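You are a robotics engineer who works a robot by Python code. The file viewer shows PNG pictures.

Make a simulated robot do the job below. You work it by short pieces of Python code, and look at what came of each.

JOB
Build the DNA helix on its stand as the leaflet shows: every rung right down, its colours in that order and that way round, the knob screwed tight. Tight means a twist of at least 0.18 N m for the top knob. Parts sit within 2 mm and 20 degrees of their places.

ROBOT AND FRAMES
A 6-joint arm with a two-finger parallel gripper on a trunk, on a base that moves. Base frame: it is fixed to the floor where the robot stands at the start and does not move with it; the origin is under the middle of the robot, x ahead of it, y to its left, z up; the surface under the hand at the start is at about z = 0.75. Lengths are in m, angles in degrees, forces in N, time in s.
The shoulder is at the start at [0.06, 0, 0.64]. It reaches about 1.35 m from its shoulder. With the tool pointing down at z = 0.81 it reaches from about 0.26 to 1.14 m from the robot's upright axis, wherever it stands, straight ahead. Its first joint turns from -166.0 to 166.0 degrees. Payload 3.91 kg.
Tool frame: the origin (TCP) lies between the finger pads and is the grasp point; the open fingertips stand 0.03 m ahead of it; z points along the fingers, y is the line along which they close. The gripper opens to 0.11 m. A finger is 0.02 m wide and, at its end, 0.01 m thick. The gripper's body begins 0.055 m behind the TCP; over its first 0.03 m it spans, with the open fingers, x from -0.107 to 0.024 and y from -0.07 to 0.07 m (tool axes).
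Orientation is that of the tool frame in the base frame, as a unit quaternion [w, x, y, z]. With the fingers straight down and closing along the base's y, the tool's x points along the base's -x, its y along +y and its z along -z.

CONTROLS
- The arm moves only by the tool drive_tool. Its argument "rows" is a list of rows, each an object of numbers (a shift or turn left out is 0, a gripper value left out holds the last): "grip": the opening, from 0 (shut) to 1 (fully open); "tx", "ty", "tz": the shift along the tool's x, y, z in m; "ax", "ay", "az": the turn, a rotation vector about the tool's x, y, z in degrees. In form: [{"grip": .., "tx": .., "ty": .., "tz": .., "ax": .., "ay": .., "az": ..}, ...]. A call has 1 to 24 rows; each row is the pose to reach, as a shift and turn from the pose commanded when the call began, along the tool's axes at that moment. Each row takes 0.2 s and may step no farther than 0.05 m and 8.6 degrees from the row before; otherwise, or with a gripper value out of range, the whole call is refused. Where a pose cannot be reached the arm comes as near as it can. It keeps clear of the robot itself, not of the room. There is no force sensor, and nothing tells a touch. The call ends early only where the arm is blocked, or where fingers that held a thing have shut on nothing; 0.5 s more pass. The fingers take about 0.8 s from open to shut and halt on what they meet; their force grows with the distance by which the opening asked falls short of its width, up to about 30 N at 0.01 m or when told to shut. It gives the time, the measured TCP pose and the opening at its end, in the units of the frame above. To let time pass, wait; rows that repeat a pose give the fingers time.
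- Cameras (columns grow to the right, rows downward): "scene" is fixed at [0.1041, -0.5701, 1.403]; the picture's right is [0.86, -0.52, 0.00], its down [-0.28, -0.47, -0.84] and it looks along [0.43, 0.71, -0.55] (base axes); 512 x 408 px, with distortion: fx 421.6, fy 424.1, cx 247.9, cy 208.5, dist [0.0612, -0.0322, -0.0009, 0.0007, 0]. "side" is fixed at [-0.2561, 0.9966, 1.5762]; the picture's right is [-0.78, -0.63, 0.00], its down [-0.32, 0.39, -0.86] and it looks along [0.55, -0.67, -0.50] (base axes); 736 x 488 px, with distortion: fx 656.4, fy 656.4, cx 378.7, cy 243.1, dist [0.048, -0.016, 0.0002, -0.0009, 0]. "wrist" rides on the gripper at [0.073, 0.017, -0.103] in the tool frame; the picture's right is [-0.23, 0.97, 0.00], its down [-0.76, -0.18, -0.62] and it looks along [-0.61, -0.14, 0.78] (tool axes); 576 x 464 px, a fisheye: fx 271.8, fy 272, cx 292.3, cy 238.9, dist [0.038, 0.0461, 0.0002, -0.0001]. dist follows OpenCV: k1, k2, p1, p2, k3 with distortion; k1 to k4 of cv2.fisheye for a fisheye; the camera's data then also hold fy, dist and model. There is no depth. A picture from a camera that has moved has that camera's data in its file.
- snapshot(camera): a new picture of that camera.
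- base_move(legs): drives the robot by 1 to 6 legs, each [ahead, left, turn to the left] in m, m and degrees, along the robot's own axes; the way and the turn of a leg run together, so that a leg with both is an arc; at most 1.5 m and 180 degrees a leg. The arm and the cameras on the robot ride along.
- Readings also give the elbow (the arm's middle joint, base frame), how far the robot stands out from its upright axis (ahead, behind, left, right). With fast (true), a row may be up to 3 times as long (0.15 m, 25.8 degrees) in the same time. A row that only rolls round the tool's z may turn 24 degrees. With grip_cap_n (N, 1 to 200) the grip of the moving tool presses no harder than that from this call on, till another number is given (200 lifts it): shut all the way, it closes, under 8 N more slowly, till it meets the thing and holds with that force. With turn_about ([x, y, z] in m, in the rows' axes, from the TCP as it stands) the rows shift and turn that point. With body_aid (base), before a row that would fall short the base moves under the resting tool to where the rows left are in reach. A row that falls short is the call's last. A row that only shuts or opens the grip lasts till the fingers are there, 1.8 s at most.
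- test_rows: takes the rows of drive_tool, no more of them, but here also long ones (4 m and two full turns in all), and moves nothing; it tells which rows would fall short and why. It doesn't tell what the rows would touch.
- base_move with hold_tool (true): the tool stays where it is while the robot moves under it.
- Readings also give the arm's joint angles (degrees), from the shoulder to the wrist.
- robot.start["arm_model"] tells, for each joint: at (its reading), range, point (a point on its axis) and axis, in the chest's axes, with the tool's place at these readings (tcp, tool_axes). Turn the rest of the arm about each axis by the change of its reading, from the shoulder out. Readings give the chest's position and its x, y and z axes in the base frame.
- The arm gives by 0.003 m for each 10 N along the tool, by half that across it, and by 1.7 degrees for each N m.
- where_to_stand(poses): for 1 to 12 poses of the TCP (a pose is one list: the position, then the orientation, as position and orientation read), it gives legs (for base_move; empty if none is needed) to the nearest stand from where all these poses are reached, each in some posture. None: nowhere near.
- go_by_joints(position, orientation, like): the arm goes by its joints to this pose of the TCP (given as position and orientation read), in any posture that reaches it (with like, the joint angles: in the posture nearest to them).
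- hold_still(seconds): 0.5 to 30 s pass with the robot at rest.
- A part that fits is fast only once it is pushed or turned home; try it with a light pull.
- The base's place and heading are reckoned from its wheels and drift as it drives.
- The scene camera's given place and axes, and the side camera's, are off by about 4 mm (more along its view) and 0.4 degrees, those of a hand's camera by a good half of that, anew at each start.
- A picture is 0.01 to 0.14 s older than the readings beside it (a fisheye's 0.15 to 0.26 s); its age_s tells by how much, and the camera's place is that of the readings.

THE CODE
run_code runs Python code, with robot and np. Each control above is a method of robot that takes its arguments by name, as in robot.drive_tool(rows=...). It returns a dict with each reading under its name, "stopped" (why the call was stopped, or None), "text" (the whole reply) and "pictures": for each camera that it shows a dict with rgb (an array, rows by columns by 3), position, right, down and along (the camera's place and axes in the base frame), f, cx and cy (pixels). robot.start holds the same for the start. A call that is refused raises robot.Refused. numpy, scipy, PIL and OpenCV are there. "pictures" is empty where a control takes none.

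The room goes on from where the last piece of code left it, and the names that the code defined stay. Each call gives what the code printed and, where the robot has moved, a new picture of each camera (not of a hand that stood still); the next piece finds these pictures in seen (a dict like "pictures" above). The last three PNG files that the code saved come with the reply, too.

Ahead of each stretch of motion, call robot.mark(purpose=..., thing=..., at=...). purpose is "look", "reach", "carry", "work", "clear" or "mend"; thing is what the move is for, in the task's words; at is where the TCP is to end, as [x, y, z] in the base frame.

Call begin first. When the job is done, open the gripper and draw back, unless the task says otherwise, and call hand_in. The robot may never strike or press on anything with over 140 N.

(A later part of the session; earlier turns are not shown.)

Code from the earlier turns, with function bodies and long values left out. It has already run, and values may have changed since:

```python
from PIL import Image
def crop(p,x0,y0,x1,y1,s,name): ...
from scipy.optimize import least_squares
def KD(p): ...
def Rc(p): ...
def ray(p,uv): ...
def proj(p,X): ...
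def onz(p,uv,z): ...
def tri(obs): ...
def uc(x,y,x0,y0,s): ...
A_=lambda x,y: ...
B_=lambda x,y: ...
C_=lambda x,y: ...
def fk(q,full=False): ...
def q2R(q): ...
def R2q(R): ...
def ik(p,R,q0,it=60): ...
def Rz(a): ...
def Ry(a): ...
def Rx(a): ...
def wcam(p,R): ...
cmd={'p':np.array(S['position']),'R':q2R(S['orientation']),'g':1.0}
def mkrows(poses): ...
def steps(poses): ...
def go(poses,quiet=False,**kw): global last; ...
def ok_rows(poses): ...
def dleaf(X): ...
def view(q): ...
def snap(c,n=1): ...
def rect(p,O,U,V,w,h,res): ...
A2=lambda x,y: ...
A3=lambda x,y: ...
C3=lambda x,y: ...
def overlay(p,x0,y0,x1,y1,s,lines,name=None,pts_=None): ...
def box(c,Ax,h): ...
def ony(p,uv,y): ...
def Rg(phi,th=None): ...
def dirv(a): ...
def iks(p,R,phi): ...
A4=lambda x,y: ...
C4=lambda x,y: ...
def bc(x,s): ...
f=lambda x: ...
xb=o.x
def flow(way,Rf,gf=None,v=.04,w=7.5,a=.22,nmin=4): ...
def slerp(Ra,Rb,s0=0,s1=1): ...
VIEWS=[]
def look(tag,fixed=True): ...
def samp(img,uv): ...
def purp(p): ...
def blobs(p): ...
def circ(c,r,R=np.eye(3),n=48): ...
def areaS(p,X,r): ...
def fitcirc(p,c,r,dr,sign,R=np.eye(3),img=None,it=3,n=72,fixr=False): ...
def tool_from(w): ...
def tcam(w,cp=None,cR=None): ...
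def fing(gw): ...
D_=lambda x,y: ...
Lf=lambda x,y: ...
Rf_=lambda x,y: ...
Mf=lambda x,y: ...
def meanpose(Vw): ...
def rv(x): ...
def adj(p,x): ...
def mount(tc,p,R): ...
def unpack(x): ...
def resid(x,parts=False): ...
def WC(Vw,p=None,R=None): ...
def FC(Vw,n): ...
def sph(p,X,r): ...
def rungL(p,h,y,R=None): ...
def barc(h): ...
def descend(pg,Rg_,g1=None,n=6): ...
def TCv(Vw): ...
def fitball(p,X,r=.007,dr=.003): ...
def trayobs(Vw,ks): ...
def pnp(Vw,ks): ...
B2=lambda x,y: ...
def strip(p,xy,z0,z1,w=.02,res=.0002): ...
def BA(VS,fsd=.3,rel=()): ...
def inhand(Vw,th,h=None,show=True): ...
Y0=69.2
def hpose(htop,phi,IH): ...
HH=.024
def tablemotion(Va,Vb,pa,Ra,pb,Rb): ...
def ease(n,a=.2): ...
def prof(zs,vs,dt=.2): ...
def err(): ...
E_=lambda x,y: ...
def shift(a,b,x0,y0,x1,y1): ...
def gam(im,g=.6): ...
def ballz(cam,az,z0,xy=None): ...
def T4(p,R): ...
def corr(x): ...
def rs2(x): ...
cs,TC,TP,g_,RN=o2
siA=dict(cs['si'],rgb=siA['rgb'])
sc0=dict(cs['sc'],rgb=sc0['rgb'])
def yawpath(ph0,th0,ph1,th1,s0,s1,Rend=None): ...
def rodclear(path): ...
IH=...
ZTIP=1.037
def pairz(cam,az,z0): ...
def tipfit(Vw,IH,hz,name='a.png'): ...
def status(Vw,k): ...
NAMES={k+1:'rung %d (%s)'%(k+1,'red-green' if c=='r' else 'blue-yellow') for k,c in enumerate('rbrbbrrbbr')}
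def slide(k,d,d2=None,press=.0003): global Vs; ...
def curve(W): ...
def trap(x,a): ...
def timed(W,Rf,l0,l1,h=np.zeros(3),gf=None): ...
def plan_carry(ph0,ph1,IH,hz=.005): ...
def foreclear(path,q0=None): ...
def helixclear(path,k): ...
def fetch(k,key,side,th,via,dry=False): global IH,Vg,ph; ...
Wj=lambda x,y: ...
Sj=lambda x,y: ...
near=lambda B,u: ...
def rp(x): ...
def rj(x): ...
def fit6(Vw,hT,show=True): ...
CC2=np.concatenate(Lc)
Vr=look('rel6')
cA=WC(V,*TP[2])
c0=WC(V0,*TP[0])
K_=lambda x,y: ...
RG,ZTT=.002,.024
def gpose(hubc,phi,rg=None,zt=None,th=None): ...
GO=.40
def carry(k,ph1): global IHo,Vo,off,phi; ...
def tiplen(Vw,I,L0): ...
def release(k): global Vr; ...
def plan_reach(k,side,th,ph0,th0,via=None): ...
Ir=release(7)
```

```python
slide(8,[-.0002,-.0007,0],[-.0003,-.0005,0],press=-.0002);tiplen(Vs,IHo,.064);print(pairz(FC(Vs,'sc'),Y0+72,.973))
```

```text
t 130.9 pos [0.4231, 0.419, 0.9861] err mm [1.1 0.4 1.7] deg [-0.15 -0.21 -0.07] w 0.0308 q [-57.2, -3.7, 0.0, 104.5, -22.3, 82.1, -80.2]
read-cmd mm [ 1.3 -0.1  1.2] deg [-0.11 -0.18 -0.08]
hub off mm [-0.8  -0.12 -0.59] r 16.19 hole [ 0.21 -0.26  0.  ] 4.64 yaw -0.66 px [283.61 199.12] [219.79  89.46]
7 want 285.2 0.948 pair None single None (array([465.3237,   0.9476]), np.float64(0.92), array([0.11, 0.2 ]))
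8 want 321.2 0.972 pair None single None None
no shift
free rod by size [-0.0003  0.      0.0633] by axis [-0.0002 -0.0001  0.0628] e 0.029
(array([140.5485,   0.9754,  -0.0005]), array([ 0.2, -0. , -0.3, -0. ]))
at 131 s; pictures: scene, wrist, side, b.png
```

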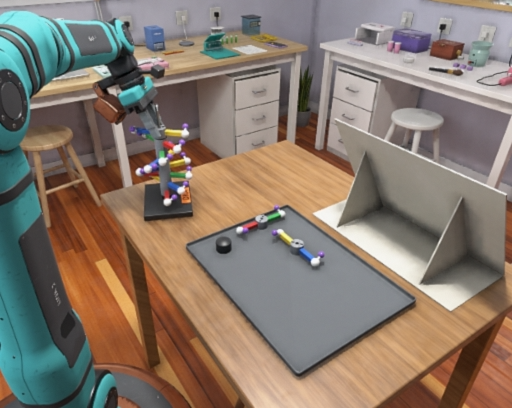

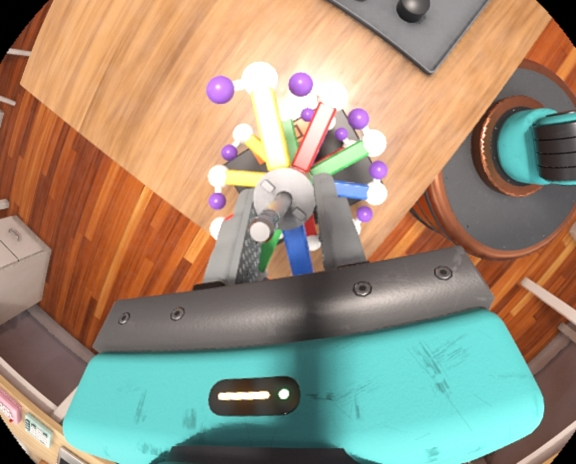

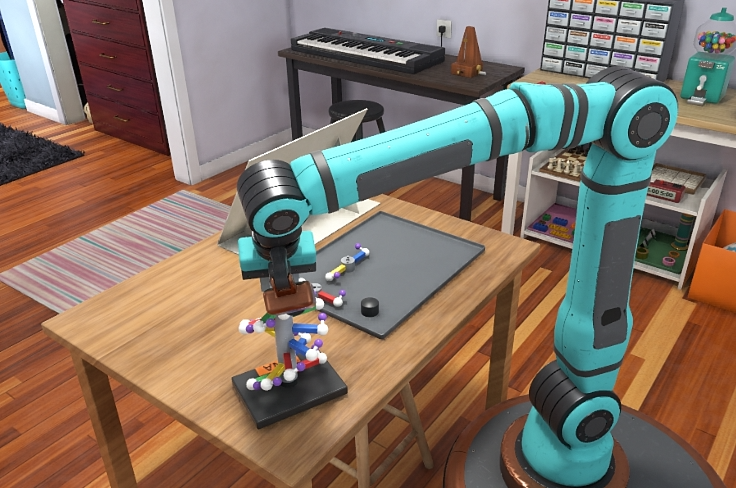

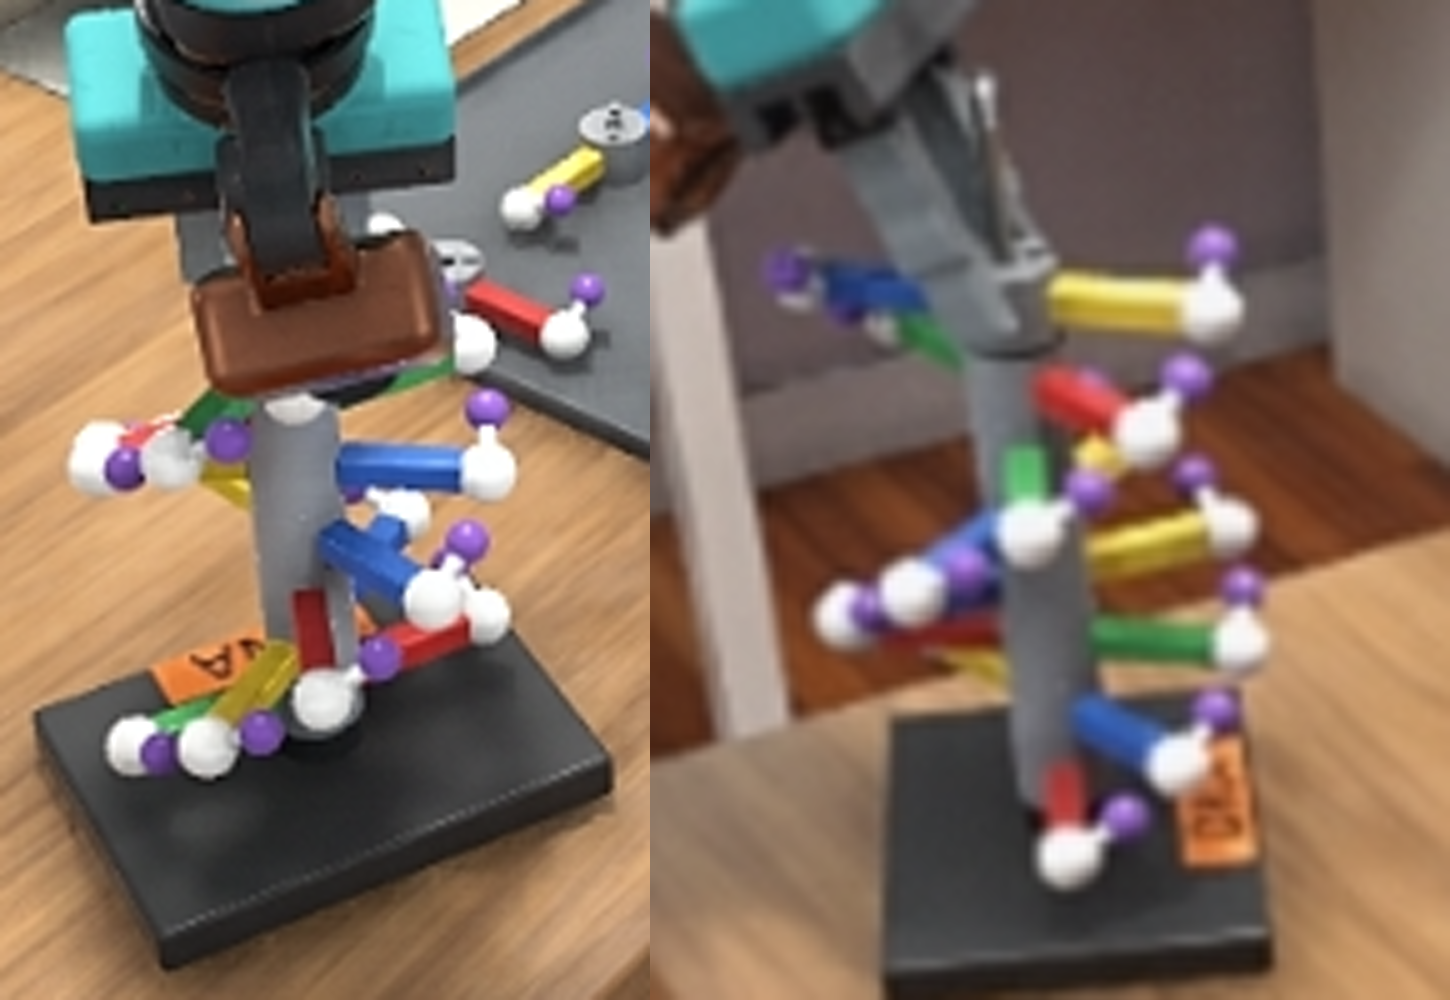

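```python
def relyaw(Vw,th,rg,zt,n=2):
    global RG,ZTT
    sv=(RG,ZTT);RG,ZTT=rg,zt
    I=inhand(Vw,th,show=False);c=TCv(Vw);Rr=gpose([0,0,0],0,th=th)[1].T;RG,ZTT=sv;out=[]
    for j in range(n+1):
        X=I['h']+Rr@(-dirv(18-36*j)*.066-[0,0,HH*j]);b,rb,e=fitball(c,X);u=proj(c,b)
        o=least_squares(lambda x:proj(c,I['h']+Rr@(-dirv(18-36*j+x[0])*.066-[0,0,HH*j+x[1]/1e3]))-u,[0,0]);out.append(o.x.round(2))
    return out
for v in VIEWS:
    if v['tag'] in('seat3','rel3','seat4','rel4'):print(v['tag'],relyaw(v,26,.034,.025))
    if v['tag'] in('seat5','rel5'):print(v['tag'],relyaw(v,23,.034,.025))
    if v['tag'] in('seat7','rel7','seat8'):print(v['tag'],relyaw(v,22,.002,.024))
Vs2=look('seat8b');print(relyaw(Vs2,22,.002,.024));V7=[v for v in VIEWS if v['tag']=='seat7'][0]
Image.fromarray(np.hstack([overlay(v['w'],200,55,390,260,4,[]) for v in(V7,Vs2)])).save('a.png')
crop(snap('scene',6),125,110,200,165,16,'b.png')
```

```text
seat3 [array([-0.74, -0.2 ]), array([-0.34,  1.06]), array([-0.4 , -0.33])]
rel3 [array([-0.77, -0.2 ]), array([-0.42, -0.18]), array([-0.7 , -1.71])]
seat4 [array([-0.99, -0.2 ]), array([-1.72, -0.21]), array([-1.4 , -0.87])]
rel4 [array([-1.01, -0.2 ]), array([-1.62,  0.2 ]), array([-1.57, -0.3 ])]
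seat5 [array([-0.83, -0.2 ]), array([-0.63, -0.39]), array([-0.78,  0.33])]
rel5 [array([-0.85, -0.2 ]), array([-0.81, -0.4 ]), array([-1.03, -0.32])]
seat7 [array([-0.24, -0.2 ]), array([-0.05, -0.11]), array([0.17, 1.08])]
rel7 [array([-0.2, -0.2]), array([-0.43, -1.44]), array([ 0.05, -1.34])]
seat8 [array([-0.66, -0.2 ]), array([-0.16,  4.57]), array([-0.64,  3.87])]
[array([-0.67, -0.2 ]), array([-0.17,  4.7 ]), array([-0.65,  3.85])]
at 131 s; pictures: a.png, b.png
```

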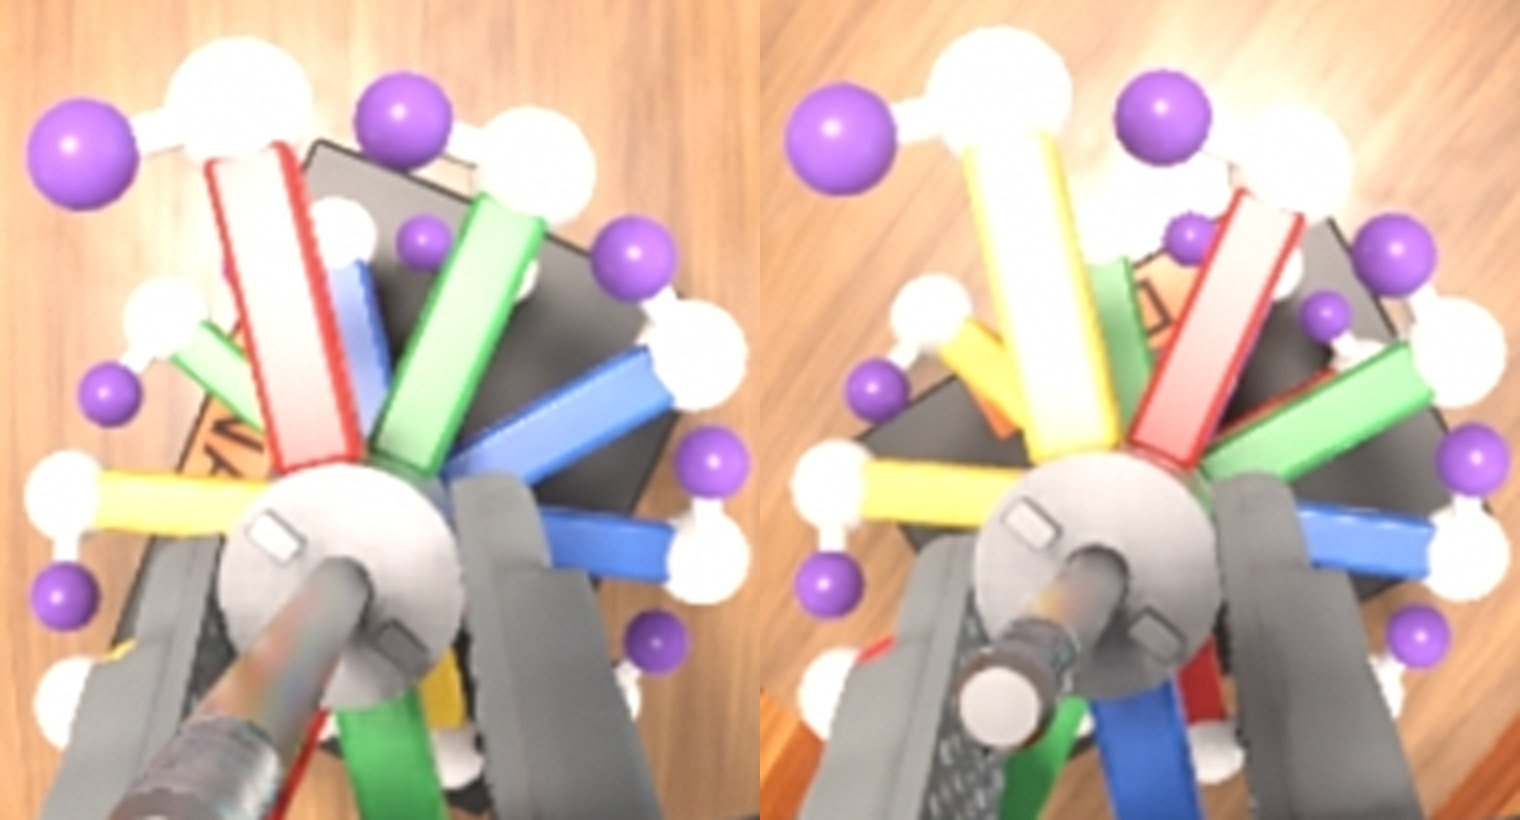

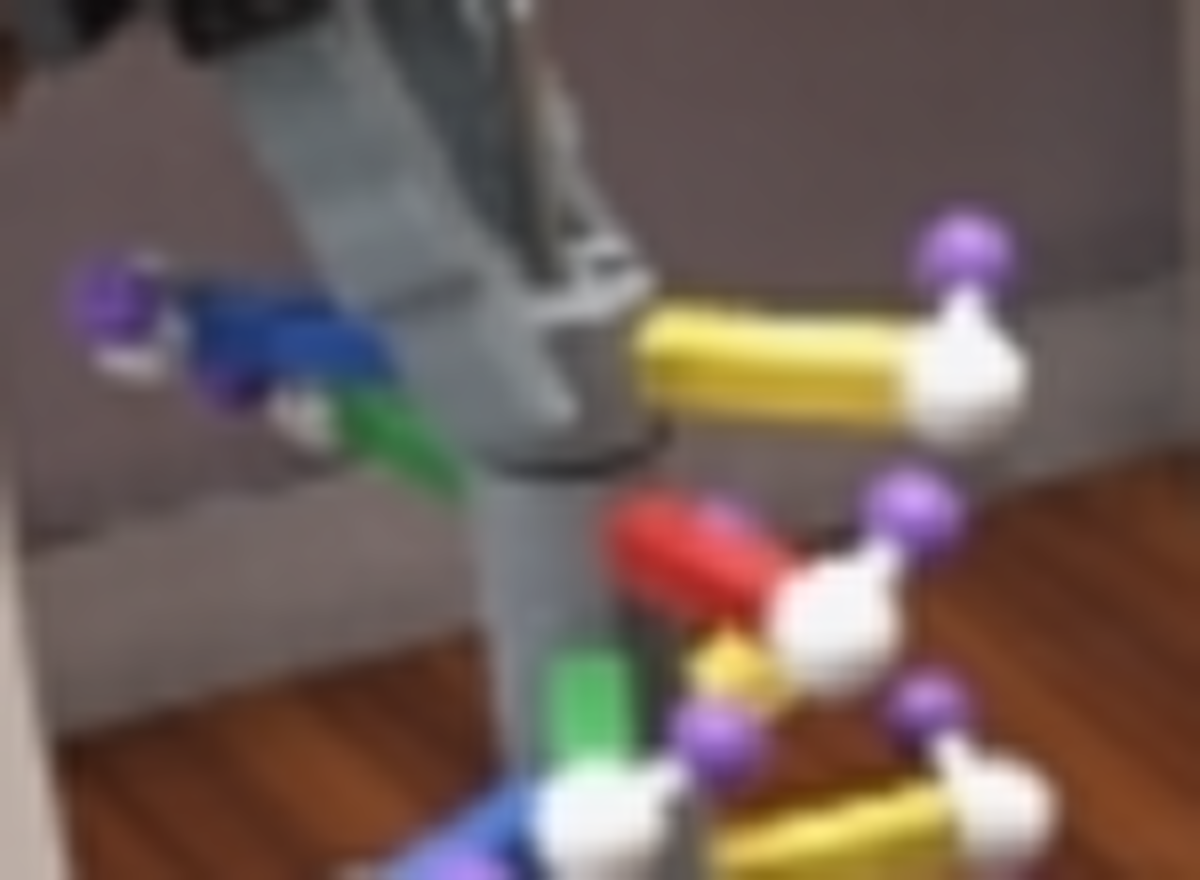

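```python
In=inhand(Vs2,22);hc=cmd['p']+cmd['R']@In['h'];Rn=Rz(.6)@cmd['R'];d=dirv(51)*.0006
robot.mark(purpose='work',thing=NAMES[8],at=(hc+d-[0,0,.0024]-Rn@In['h']).tolist())
go([(hc+d-[0,0,z]-Rn@In['h'],Rn) for z in(0,.0008,.0018,.0023,.0024)])
Vs=look('seat8c');err();In=inhand(Vs,22);tiplen(Vs,In,.064);print(pairz(FC(Vs,'sc'),Y0+72,.973),relyaw(Vs,22,.002,.024))
crop(snap('scene',6),125,110,200,165,16,'b.png')
```

```text
hub off mm [-0.8  -0.12 -0.63] r 16.2 hole [ 0.21 -0.25  0.  ] 4.63 yaw -0.67 px [283.61 199.1 ] [219.82  89.46]
t 132.2 pos [0.4219, 0.4187, 0.9833] err mm [-0.4 -0.2  1.3] deg [-0.09 -0.06 -0.05] w 0.0308 q [-57.2, -3.7, 0.0, 104.8, -22.3, 81.7, -80.8]
read-cmd mm [ 0.7 -0.5  1.2] deg [-0.08 -0.06 -0.03]
hub off mm [-0.82 -0.1  -0.61] r 16.18 hole [ 0.19 -0.22 -0.  ] 4.59 yaw -0.64 px [283.64 199.07] [219.78  89.45]
free rod by size [0.     0.0002 0.066 ] by axis [0.0001 0.0001 0.0657] e 0.033
(array([141.3089,   0.9729,  -0.0003]), array([ 0.2, -0. , -0.2, -0. ])) [array([-0.64, -0.2 ]), array([-0.92,  0.37]), array([-1.36, -0.12])]
at 132 s; pictures: scene, wrist, side, b.png
```

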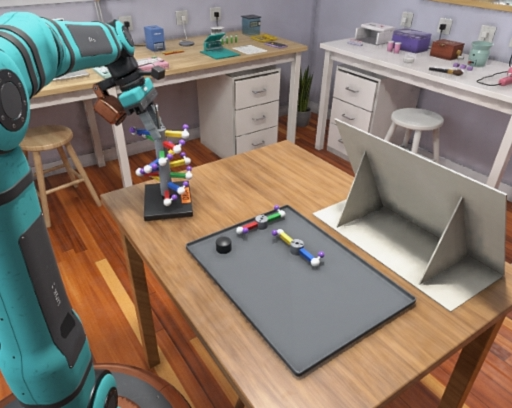

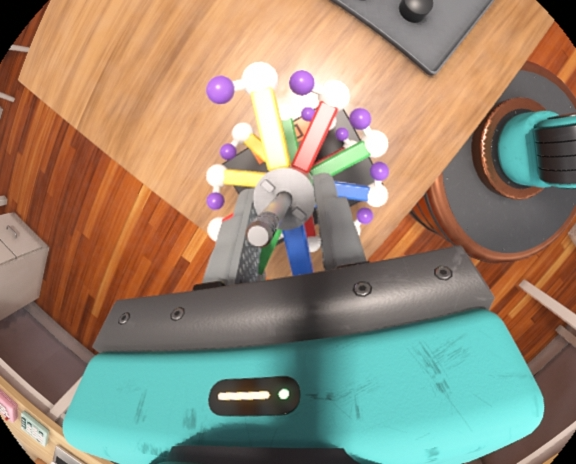

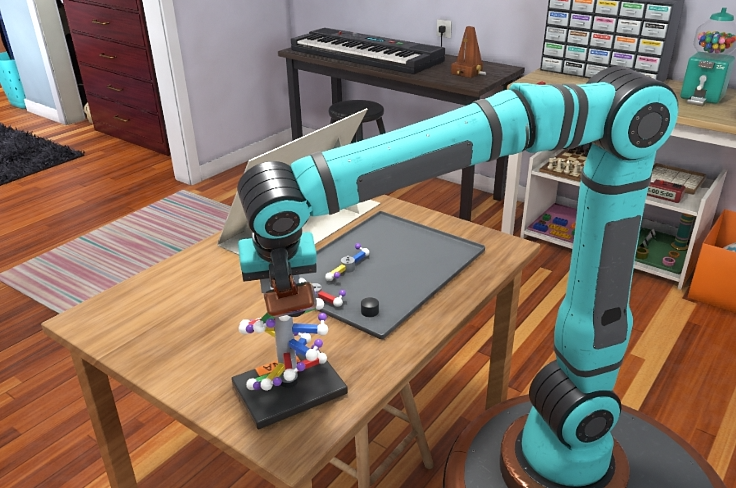

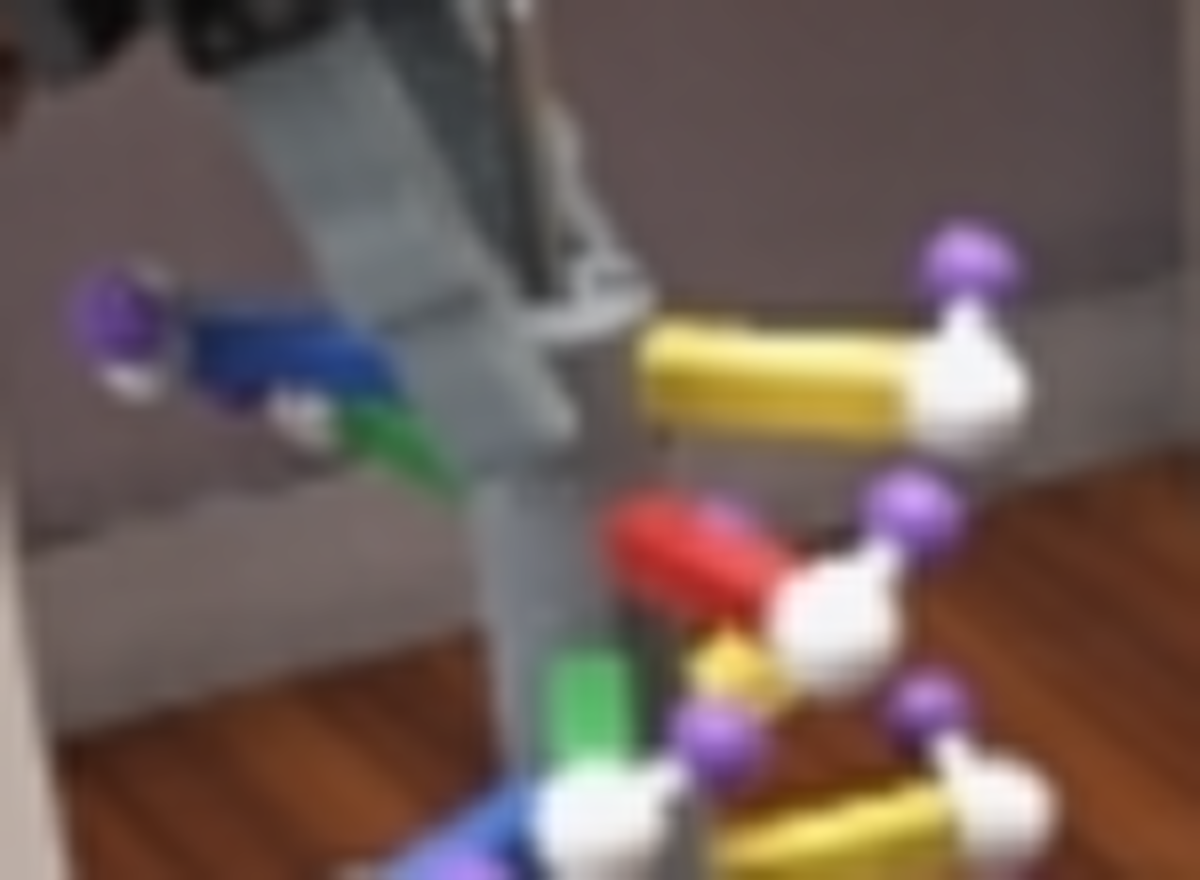

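```python
Ir=release(8);print(pairz(FC(Vr,'sc'),Y0+72,.973));err()
cmd['p']=cmd['p']+[.0008,-.0001,.0011];cmd['R']=rv([-.1,-.03,-.03])@cmd['R'];rodC=(cmd['p']+cmd['R']@Ir['h'])[:2];print(rodC)
_=fetch(9,'d',1,22,None)
```

```text
t 132.8 pos [0.4225, 0.418, 0.9823] err mm [ 0.2 -0.9  0.3] deg [-0.18 -0.03 -0.18] w 0.0438 q [-57.1, -3.7, 0.0, 104.8, -22.3, 81.8, -80.8]
hub off mm [ 0.09 -0.71  0.16] r 16.13 hole [ 0.21 -0.17  0.  ] 4.71 yaw -0.54 px [282.69 201.27] [218.34  91.25]
hub, chain frame [0.4313 0.4128 0.9719] want free 0.064
free rod by size [-0.0003  0.0006  0.0654] by axis [0.0001 0.0001 0.0638] e 0.027
(array([142.6768,   0.9726,  -0.0004]), array([ 0.1, -0. , -0.1,  0. ]))
read-cmd mm [ 1.1 -0.7 -0.1] deg [-0.2   0.03 -0.12]
[0.4321 0.4126]
21 every row is in reach 
rod [0.016 0.021 0.021 0.021 0.03  0.042 0.065 0.053 0.068 0.074 0.091 0.117] 
fore [0.099 0.11  0.128 0.155 0.188 0.189 0.188 0.186 0.188 0.191 0.199 0.213] 
helix [0.    0.    0.011 0.041 0.078 0.088 0.086 0.083 0.085 0.064 0.062 0.055] 
leaflet 0.162 wrist 0.184 box low [0.886 0.863 0.833 0.809 0.795 0.789 0.789]
t 138.6 pos [0.6137, 0.0588, 0.7872] err mm [ 0.5 -0.2 -0.1] deg [-0.02 -0.01  0.33] w 0.0309 q [-13.9, 2.8, 0.0, 119.1, -24.0, 64.5, -66.7]
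read-cmd mm [ 0.  -0.4 -0.1] deg [-0.04  0.03  0.28]
hub off mm [ 0.45 -0.16 -0.13] r 16.13 hole [-0.03  0.03 -0.  ] 4.3 yaw -0.63 px [283.96 201.63] [219.84  91.59]
7 want 285.2 0.948 pair (array([285.7386,   0.9474,  -0.0003]), array([ 0. , -0.4, -0. ,  0.4])) single (array([286.0927,   0.9465]), np.float64(1.59), array([-0.52,  0.68])) (array([465.5472,   0.9481]), np.float64(1.0), array([ 0.25, -0.03]))
8 want 321.2 0.972 pair (array([321.0499,   0.9729,  -0.0001]), array([-0.1, -0.2,  0.1,  0.2])) single (array([321.0547,   0.9724]), np.float64(1.04), array([ 0.07, -0.23])) (array([500.9066,   0.9733]), np.float64(1.01), array([-0.26, -0.64]))
tip (0.978, array([ 0.03, -0.03], dtype=float32)) plate (0.911, array([ 0.48, -0.16], dtype=float32))
at 139 s; pictures: scene, wrist, side, b.png
```

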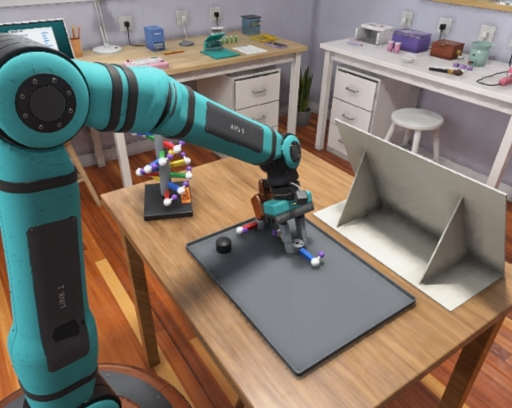

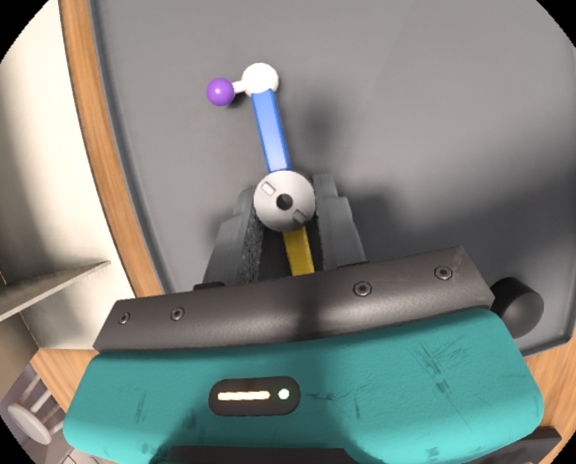

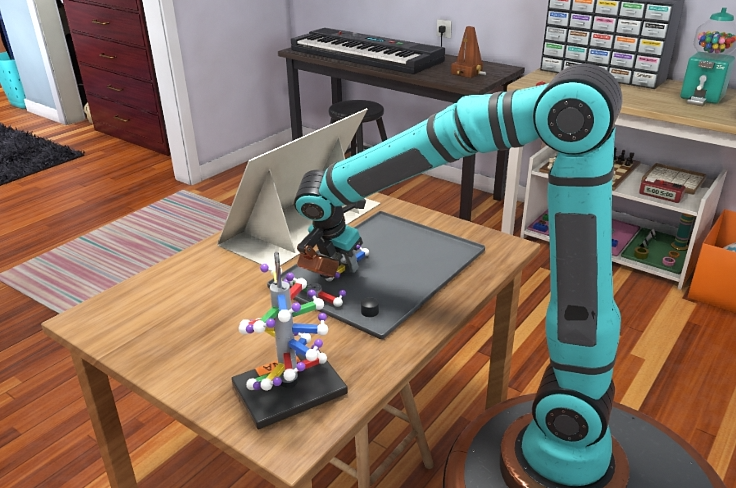

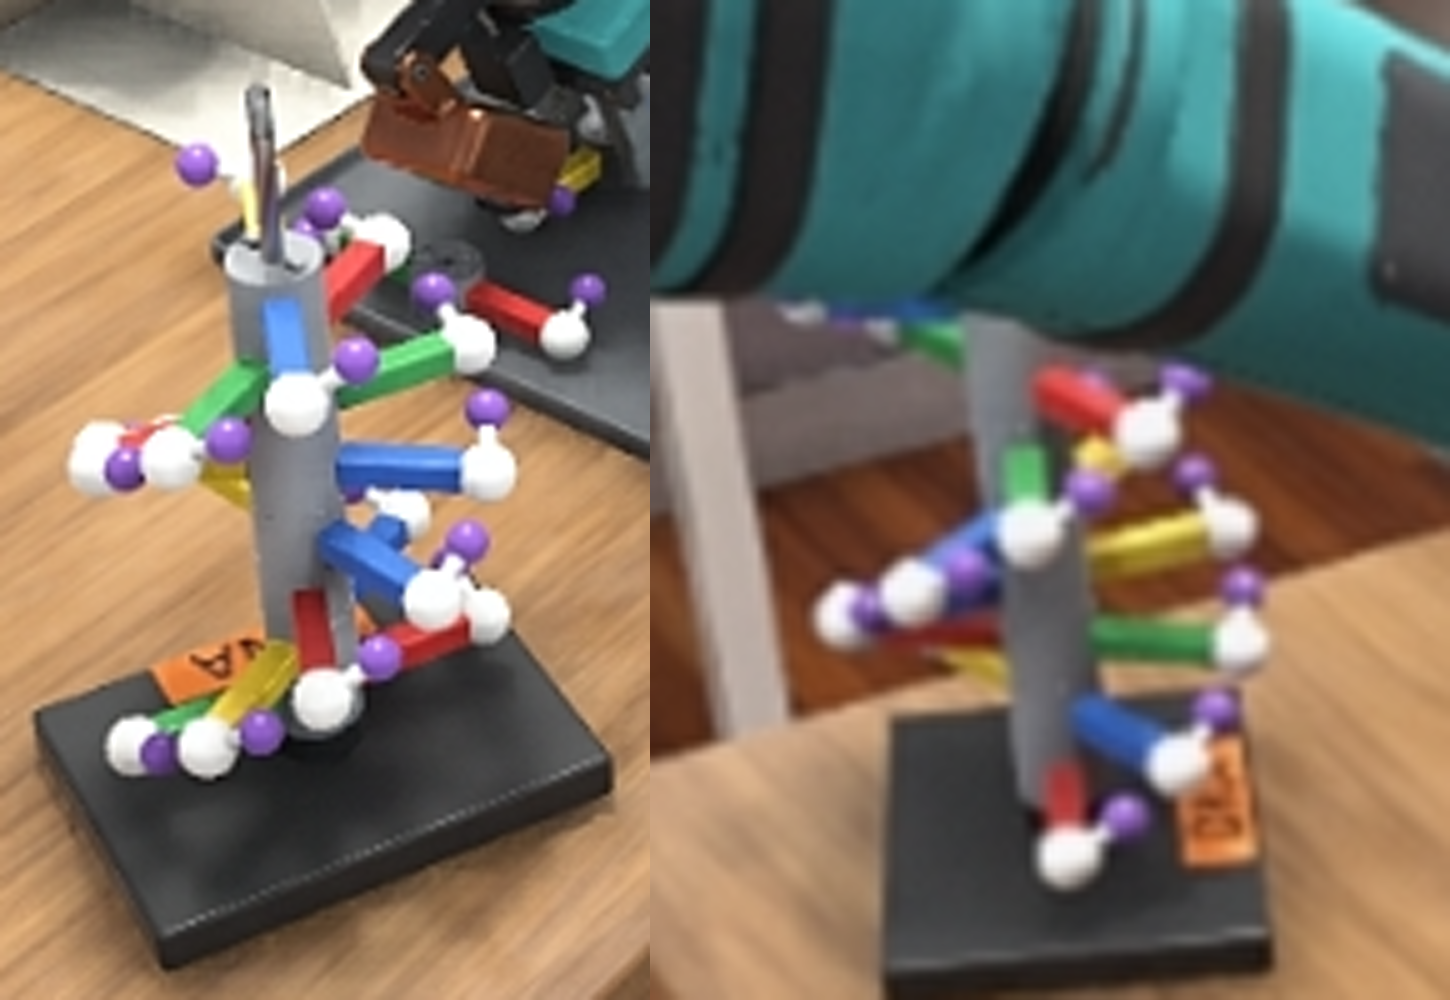

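```python
rodC=np.array([.4317,.4117])
carry(9,Y0+108-180-.2)
```

```text
18 every row is in reach 0.021 0.138 0.065
t 142.9 pos [0.4428, 0.4115, 1.0749] err mm [ 0.6  0.1 -0.5] deg [-0.3   0.04  0.21] w 0.0309 q [-41.9, 1.8, 0.0, 89.3, 15.3, 104.6, 46.0]
read-cmd mm [ 0.6 -0.3 -0.5] deg [-0.29  0.01  0.22]
hub off mm [ 0.56 -0.03 -0.07] r 16.13 hole [ 0.12 -0.08 -0.  ] 4.35 yaw -0.51 px [284.23 201.82] [219.85  91.86]
tip off (rung axes) mm [-1.4  0.5  0. ] base [-1.38  0.56 -0.  ] fit 13.1 [44. 87. 11. 57.]
at 143 s; pictures: scene, wrist, side, a.png
```

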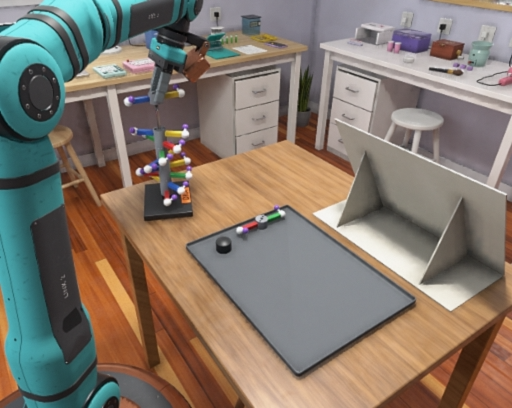

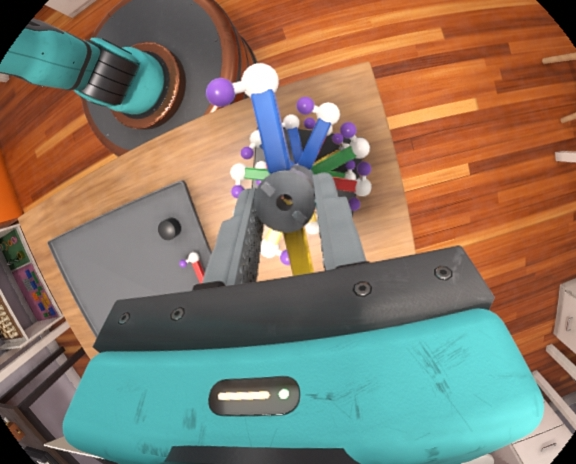

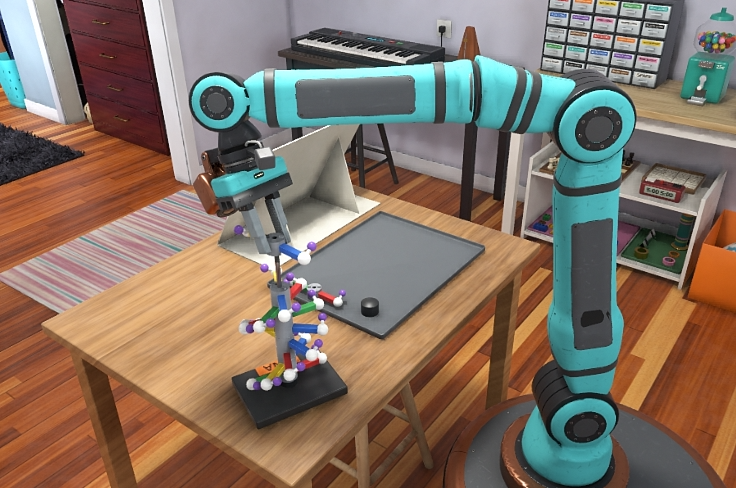

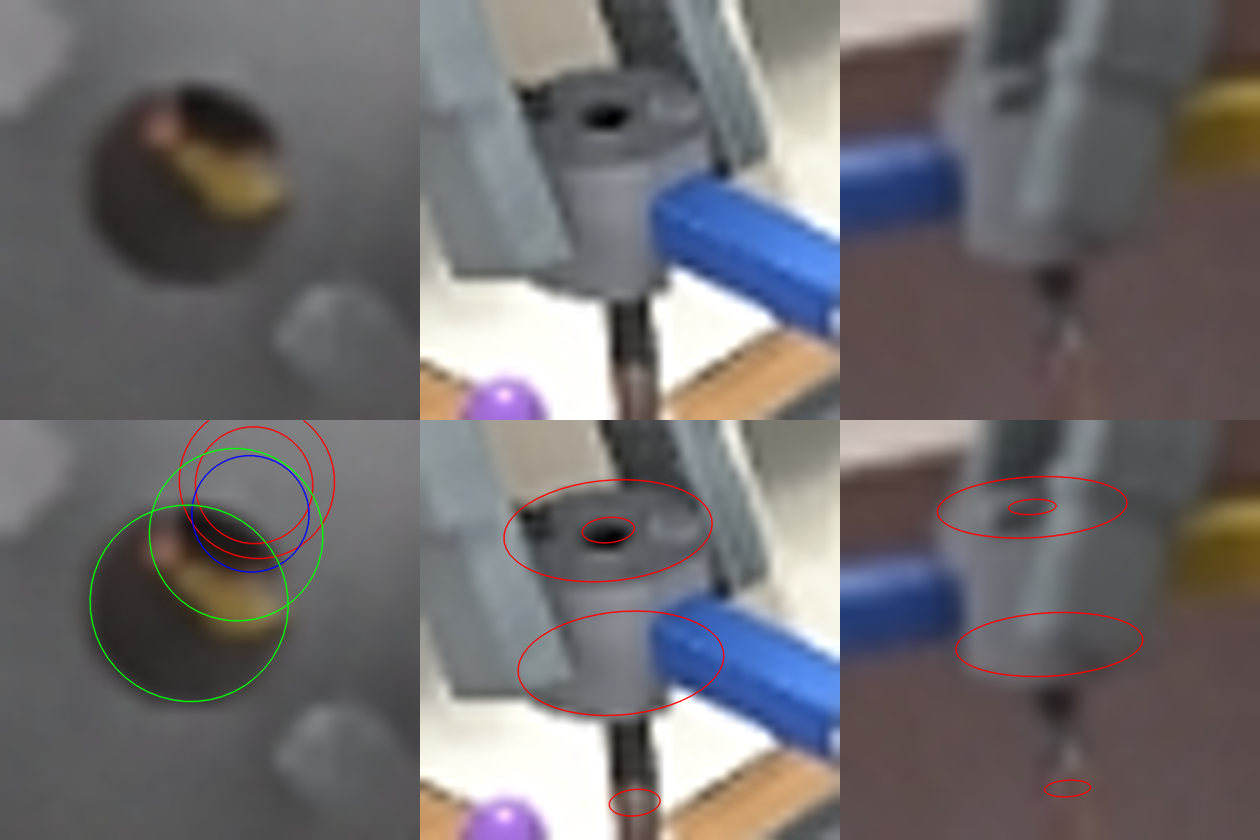

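```python
slide(9,[-.0006,0,0],press=-.0006);tiplen(Vs,IHo,.040);print(pairz(FC(Vs,'sc'),Y0+108,.997),relyaw(Vs,22,.002,.024))
```

```text
t 145.3 pos [0.4419, 0.4115, 1.0071] err mm [0.3 0.1 0.1] deg [ 0.14 -0.21  0.12] w 0.0309 q [-41.8, 1.5, 0.0, 96.6, 15.1, 97.5, 43.9]
read-cmd mm [-0.2 -0.2  0. ] deg [ 0.1  -0.27  0.15]
hub off mm [ 0.52 -0.13 -0.22] r 16.07 hole [-0.08  0.08 -0.  ] 4.3 yaw -0.65 px [284.06 201.73] [220.02  91.72]
8 want 321.2 0.972 pair None single None (array([501.0269,   0.9733]), np.float64(1.02), array([-0.18, -0.67]))
9 want 357.2 0.996 pair (array([357.3572,   0.9967,   0.0008]), array([-0., -0.,  0.,  0.])) single (array([356.2583,   0.996 ]), np.float64(0.78), array([ 0.38, -0.32])) (array([538.64  ,   0.9959]), np.float64(1.16), array([ 0.5 , -0.47]))
tip (0.704, array([ -1.37, -15.7 ], dtype=float32)) plate (0.833, array([ 0.45, -0.23], dtype=float32))
free rod by size [0.0002 0.0009 0.042 ] by axis [0.0006 0.0006 0.0401] e 0.151
(array([178.0519,   0.9969,  -0.0014]), array([-0.,  0.,  0., -0.])) [array([-0.65, -0.2 ]), array([-0.89,  1.44]), array([-1.64,  0.24])]
at 145 s; pictures: scene, wrist, side, b.png
```

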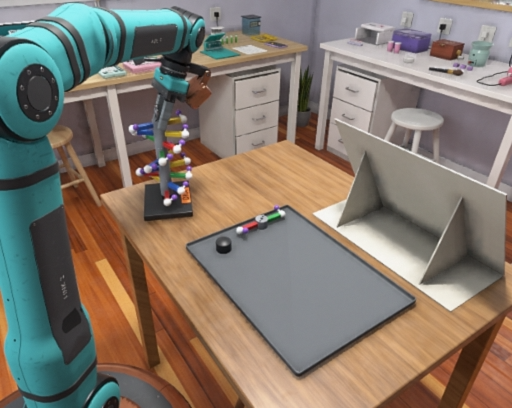

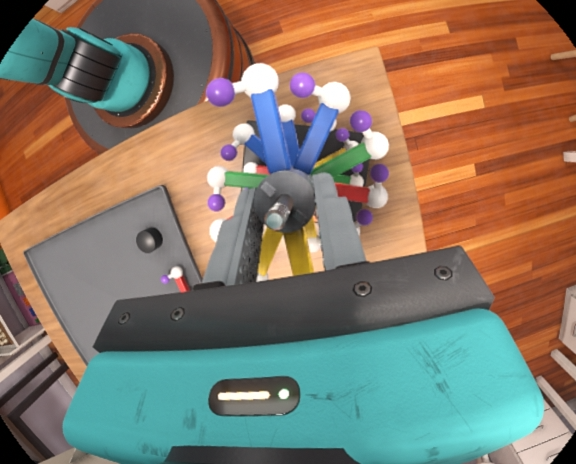

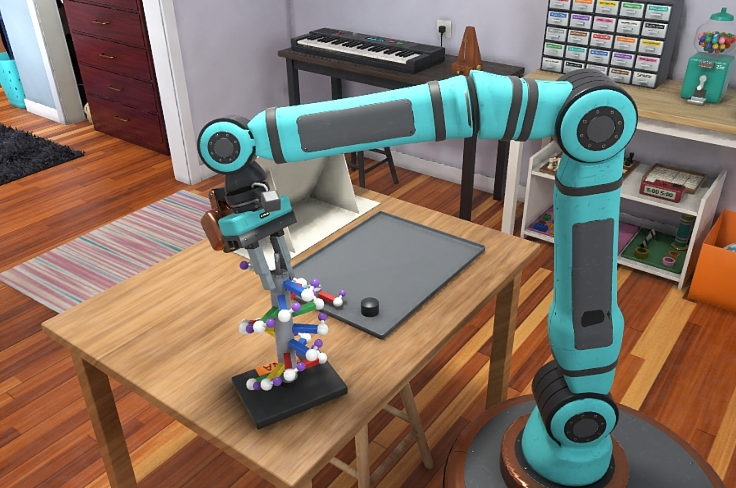

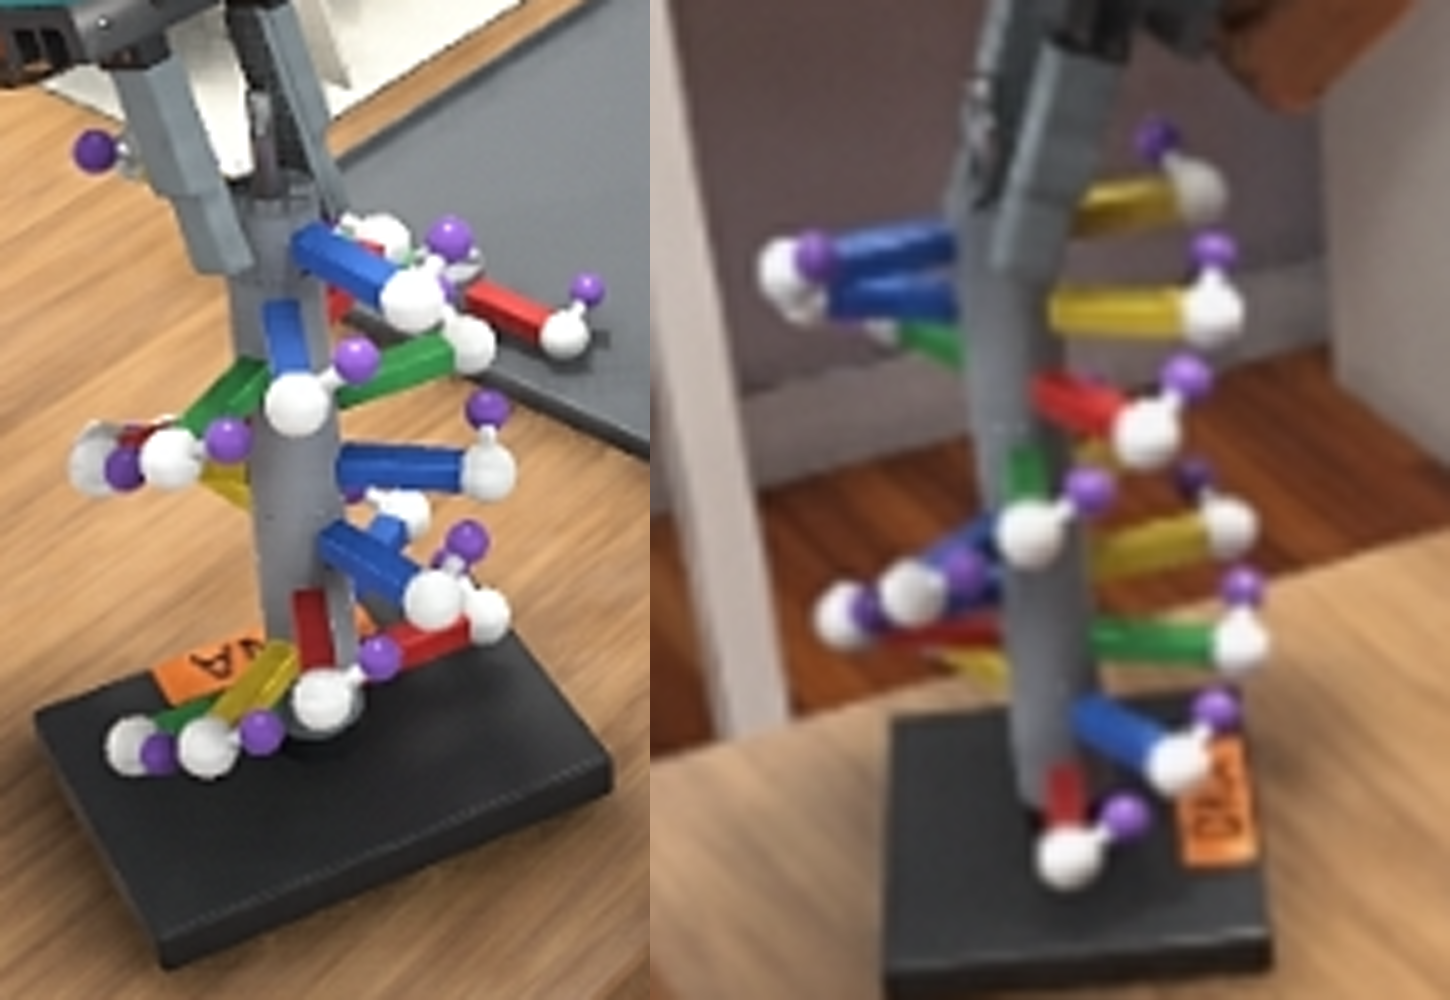

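```python
hf=RN['f'][0];ims=[]
for c in(c0,cA,siA):
    L=[(np.array([[x,hf[1]+dy+(x-hf[0])*np.tan(np.radians(2.5)),z] for x in np.linspace(.54,.66,9)]),col) for dy,z,col in((.03,.7535,(255,0,0)),(.035,.7535,(255,255,0)),(.035,.7605,(0,255,0)))]
    u=proj(c,hf+[.03,.02,-.01]).round().astype(int);y0=max(0,u[1]-25)
    ims.append(np.vstack([gam(overlay(c,u[0]-25,y0,u[0]+25,y0+50,10,l)) for l in([],L)]))
Image.fromarray(np.hstack(ims)).save('a.png')
print(tri([(sc0,A_(585,73)),(siA,C_(229,377)),(c0,B_(1226,660))]),tri([(sc0,A_(82,272)),(siA,C_(686,582))]))
```

```text
(array([0.7053, 0.2147, 0.7607]), [array([0.1, 0.4]), array([-0.3, -0.6]), array([ 0.4, -0.6])]) (array([0.3931, 0.1983, 0.7604]), [array([-0.2,  0.2]), array([-0.2, -0.2])])
at 145 s; pictures: a.png
```

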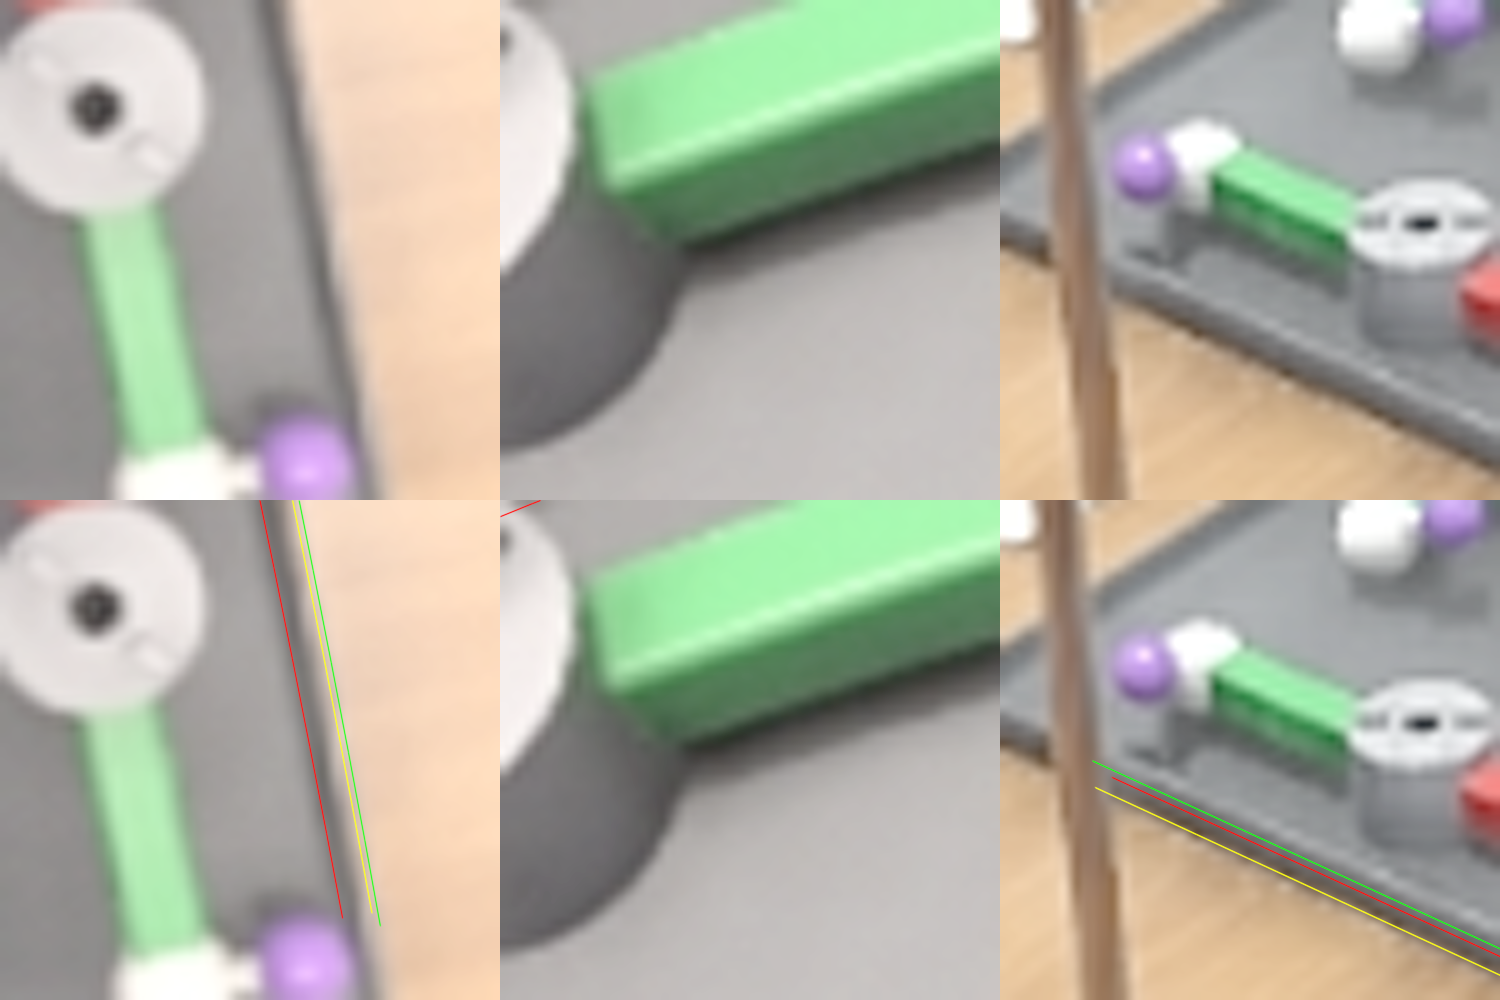

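```python
Ir=release(9);print(pairz(FC(Vr,'sc'),Y0+108,.997));rodC=(cmd['p']+cmd['R']@Ir['h'])[:2];print(rodC)
GO=.355;ZTT=.0275
def plan_reach(k,side,th,ph0,th0,via=None):
    h,y=RN[k];ph=y if side>0 else y-180
    pg,Rg_=gpose(barc(h),ph,th=th);a=cmd['p'];g0=cmd['g'];up=1.083-a[2]
    dd=np.r_[(pg-a)[:2],0];D=np.linalg.norm(dd);dd/=D;out=dirv(ph0)*.004
    W=[a,a+out*.5+[0,0,up*.5],a+out+[0,0,up],a+dd*.06+[0,0,up+.012],a+dd*.16+[0,0,up-.03],pg-dd*.03+[0,0,.15],pg+[0,0,.06],pg+[0,0,.02],pg]
    return timed(W,yawpath(ph0,th0,ph,th,0,1),up,.035,gf=lambda u:g0+(GO-g0)*min(1,u*1.5)),pg,Rg_,ph
_=fetch(10,'f',1,20,None)
```

```text
t 145.8 pos [0.4412, 0.4101, 1.0064] err mm [-0.4 -1.3 -0.6] deg [ 0.03 -0.1   0.15] w 0.044 q [-41.8, 1.4, 0.0, 96.7, 15.1, 97.5, 43.9]
hub off mm [ 0.33 -1.14 -3.46] r 17.78 hole [ 0.16  1.21 -0.  ] 3.34 yaw -1.01 px [282.82 200.74] [220.9   92.82]
hub, chain frame [0.4309 0.4107 0.9932] want free 0.04
free rod by size [0.0003 0.003  0.05  ] by axis [0.0016 0.0017 0.0437] e 0.066
(array([177.8182,   0.9964,  -0.0014]), array([-0.1,  0.1,  0.1, -0.1]))
[0.4309 0.4107]
17 every row is in reach 
rod [0.021 0.021 0.021 0.028 0.043 0.075 0.111 0.149 0.176 0.2   0.215 0.231] 
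fore [0.117 0.132 0.157 0.19  0.211 0.226 0.238 0.253 0.268 0.283 0.299 0.303] 
helix [0.    0.    0.022 0.054 0.06  0.052 0.051 0.073 0.105 0.127 0.145 0.156] 
leaflet 0.078 wrist 0.118 box low [0.933 0.891 0.852 0.823 0.804 0.796 0.796]
t 150.0 pos [0.6069, 0.1787, 0.7915] err mm [-0.5  1.3  0.2] deg [ 0.14  0.17 -0.29] w 0.0312 q [-16.2, 9.3, 0.0, 110.3, 5.1, 79.6, 12.8]
read-cmd mm [-0.5  0.5 -0.5] deg [ 0.17  0.12 -0.23]
hub off mm [-0.32 -0.03 -0.27] r 16.15 hole [ 0.08 -0.04 -0.  ] 4.29 yaw -0.22 px [284.23 197.48] [219.42  89.57]
8 want 321.2 0.972 pair (array([319.5901,   0.9748,   0.0012]), array([ 0.1,  0.5, -0.1, -0.4])) single (array([318.6603,   0.9755]), np.float64(0.26), array([ 1.45, -2.19])) (array([500.7932,   0.9736]), np.float64(1.06), array([-0.35, -0.76]))
9 want 357.2 0.996 pair (array([357.2198,   0.9963,   0.0008]), array([-0.2, -0.2,  0.2,  0.2])) single (array([355.7859,   0.9951]), np.float64(1.03), array([ 0.64, -0.01])) (array([538.0491,   0.9962]), np.float64(1.23), array([ 0.29, -0.43]))
no shift
at 150 s; pictures: scene, wrist, side, b.png
```

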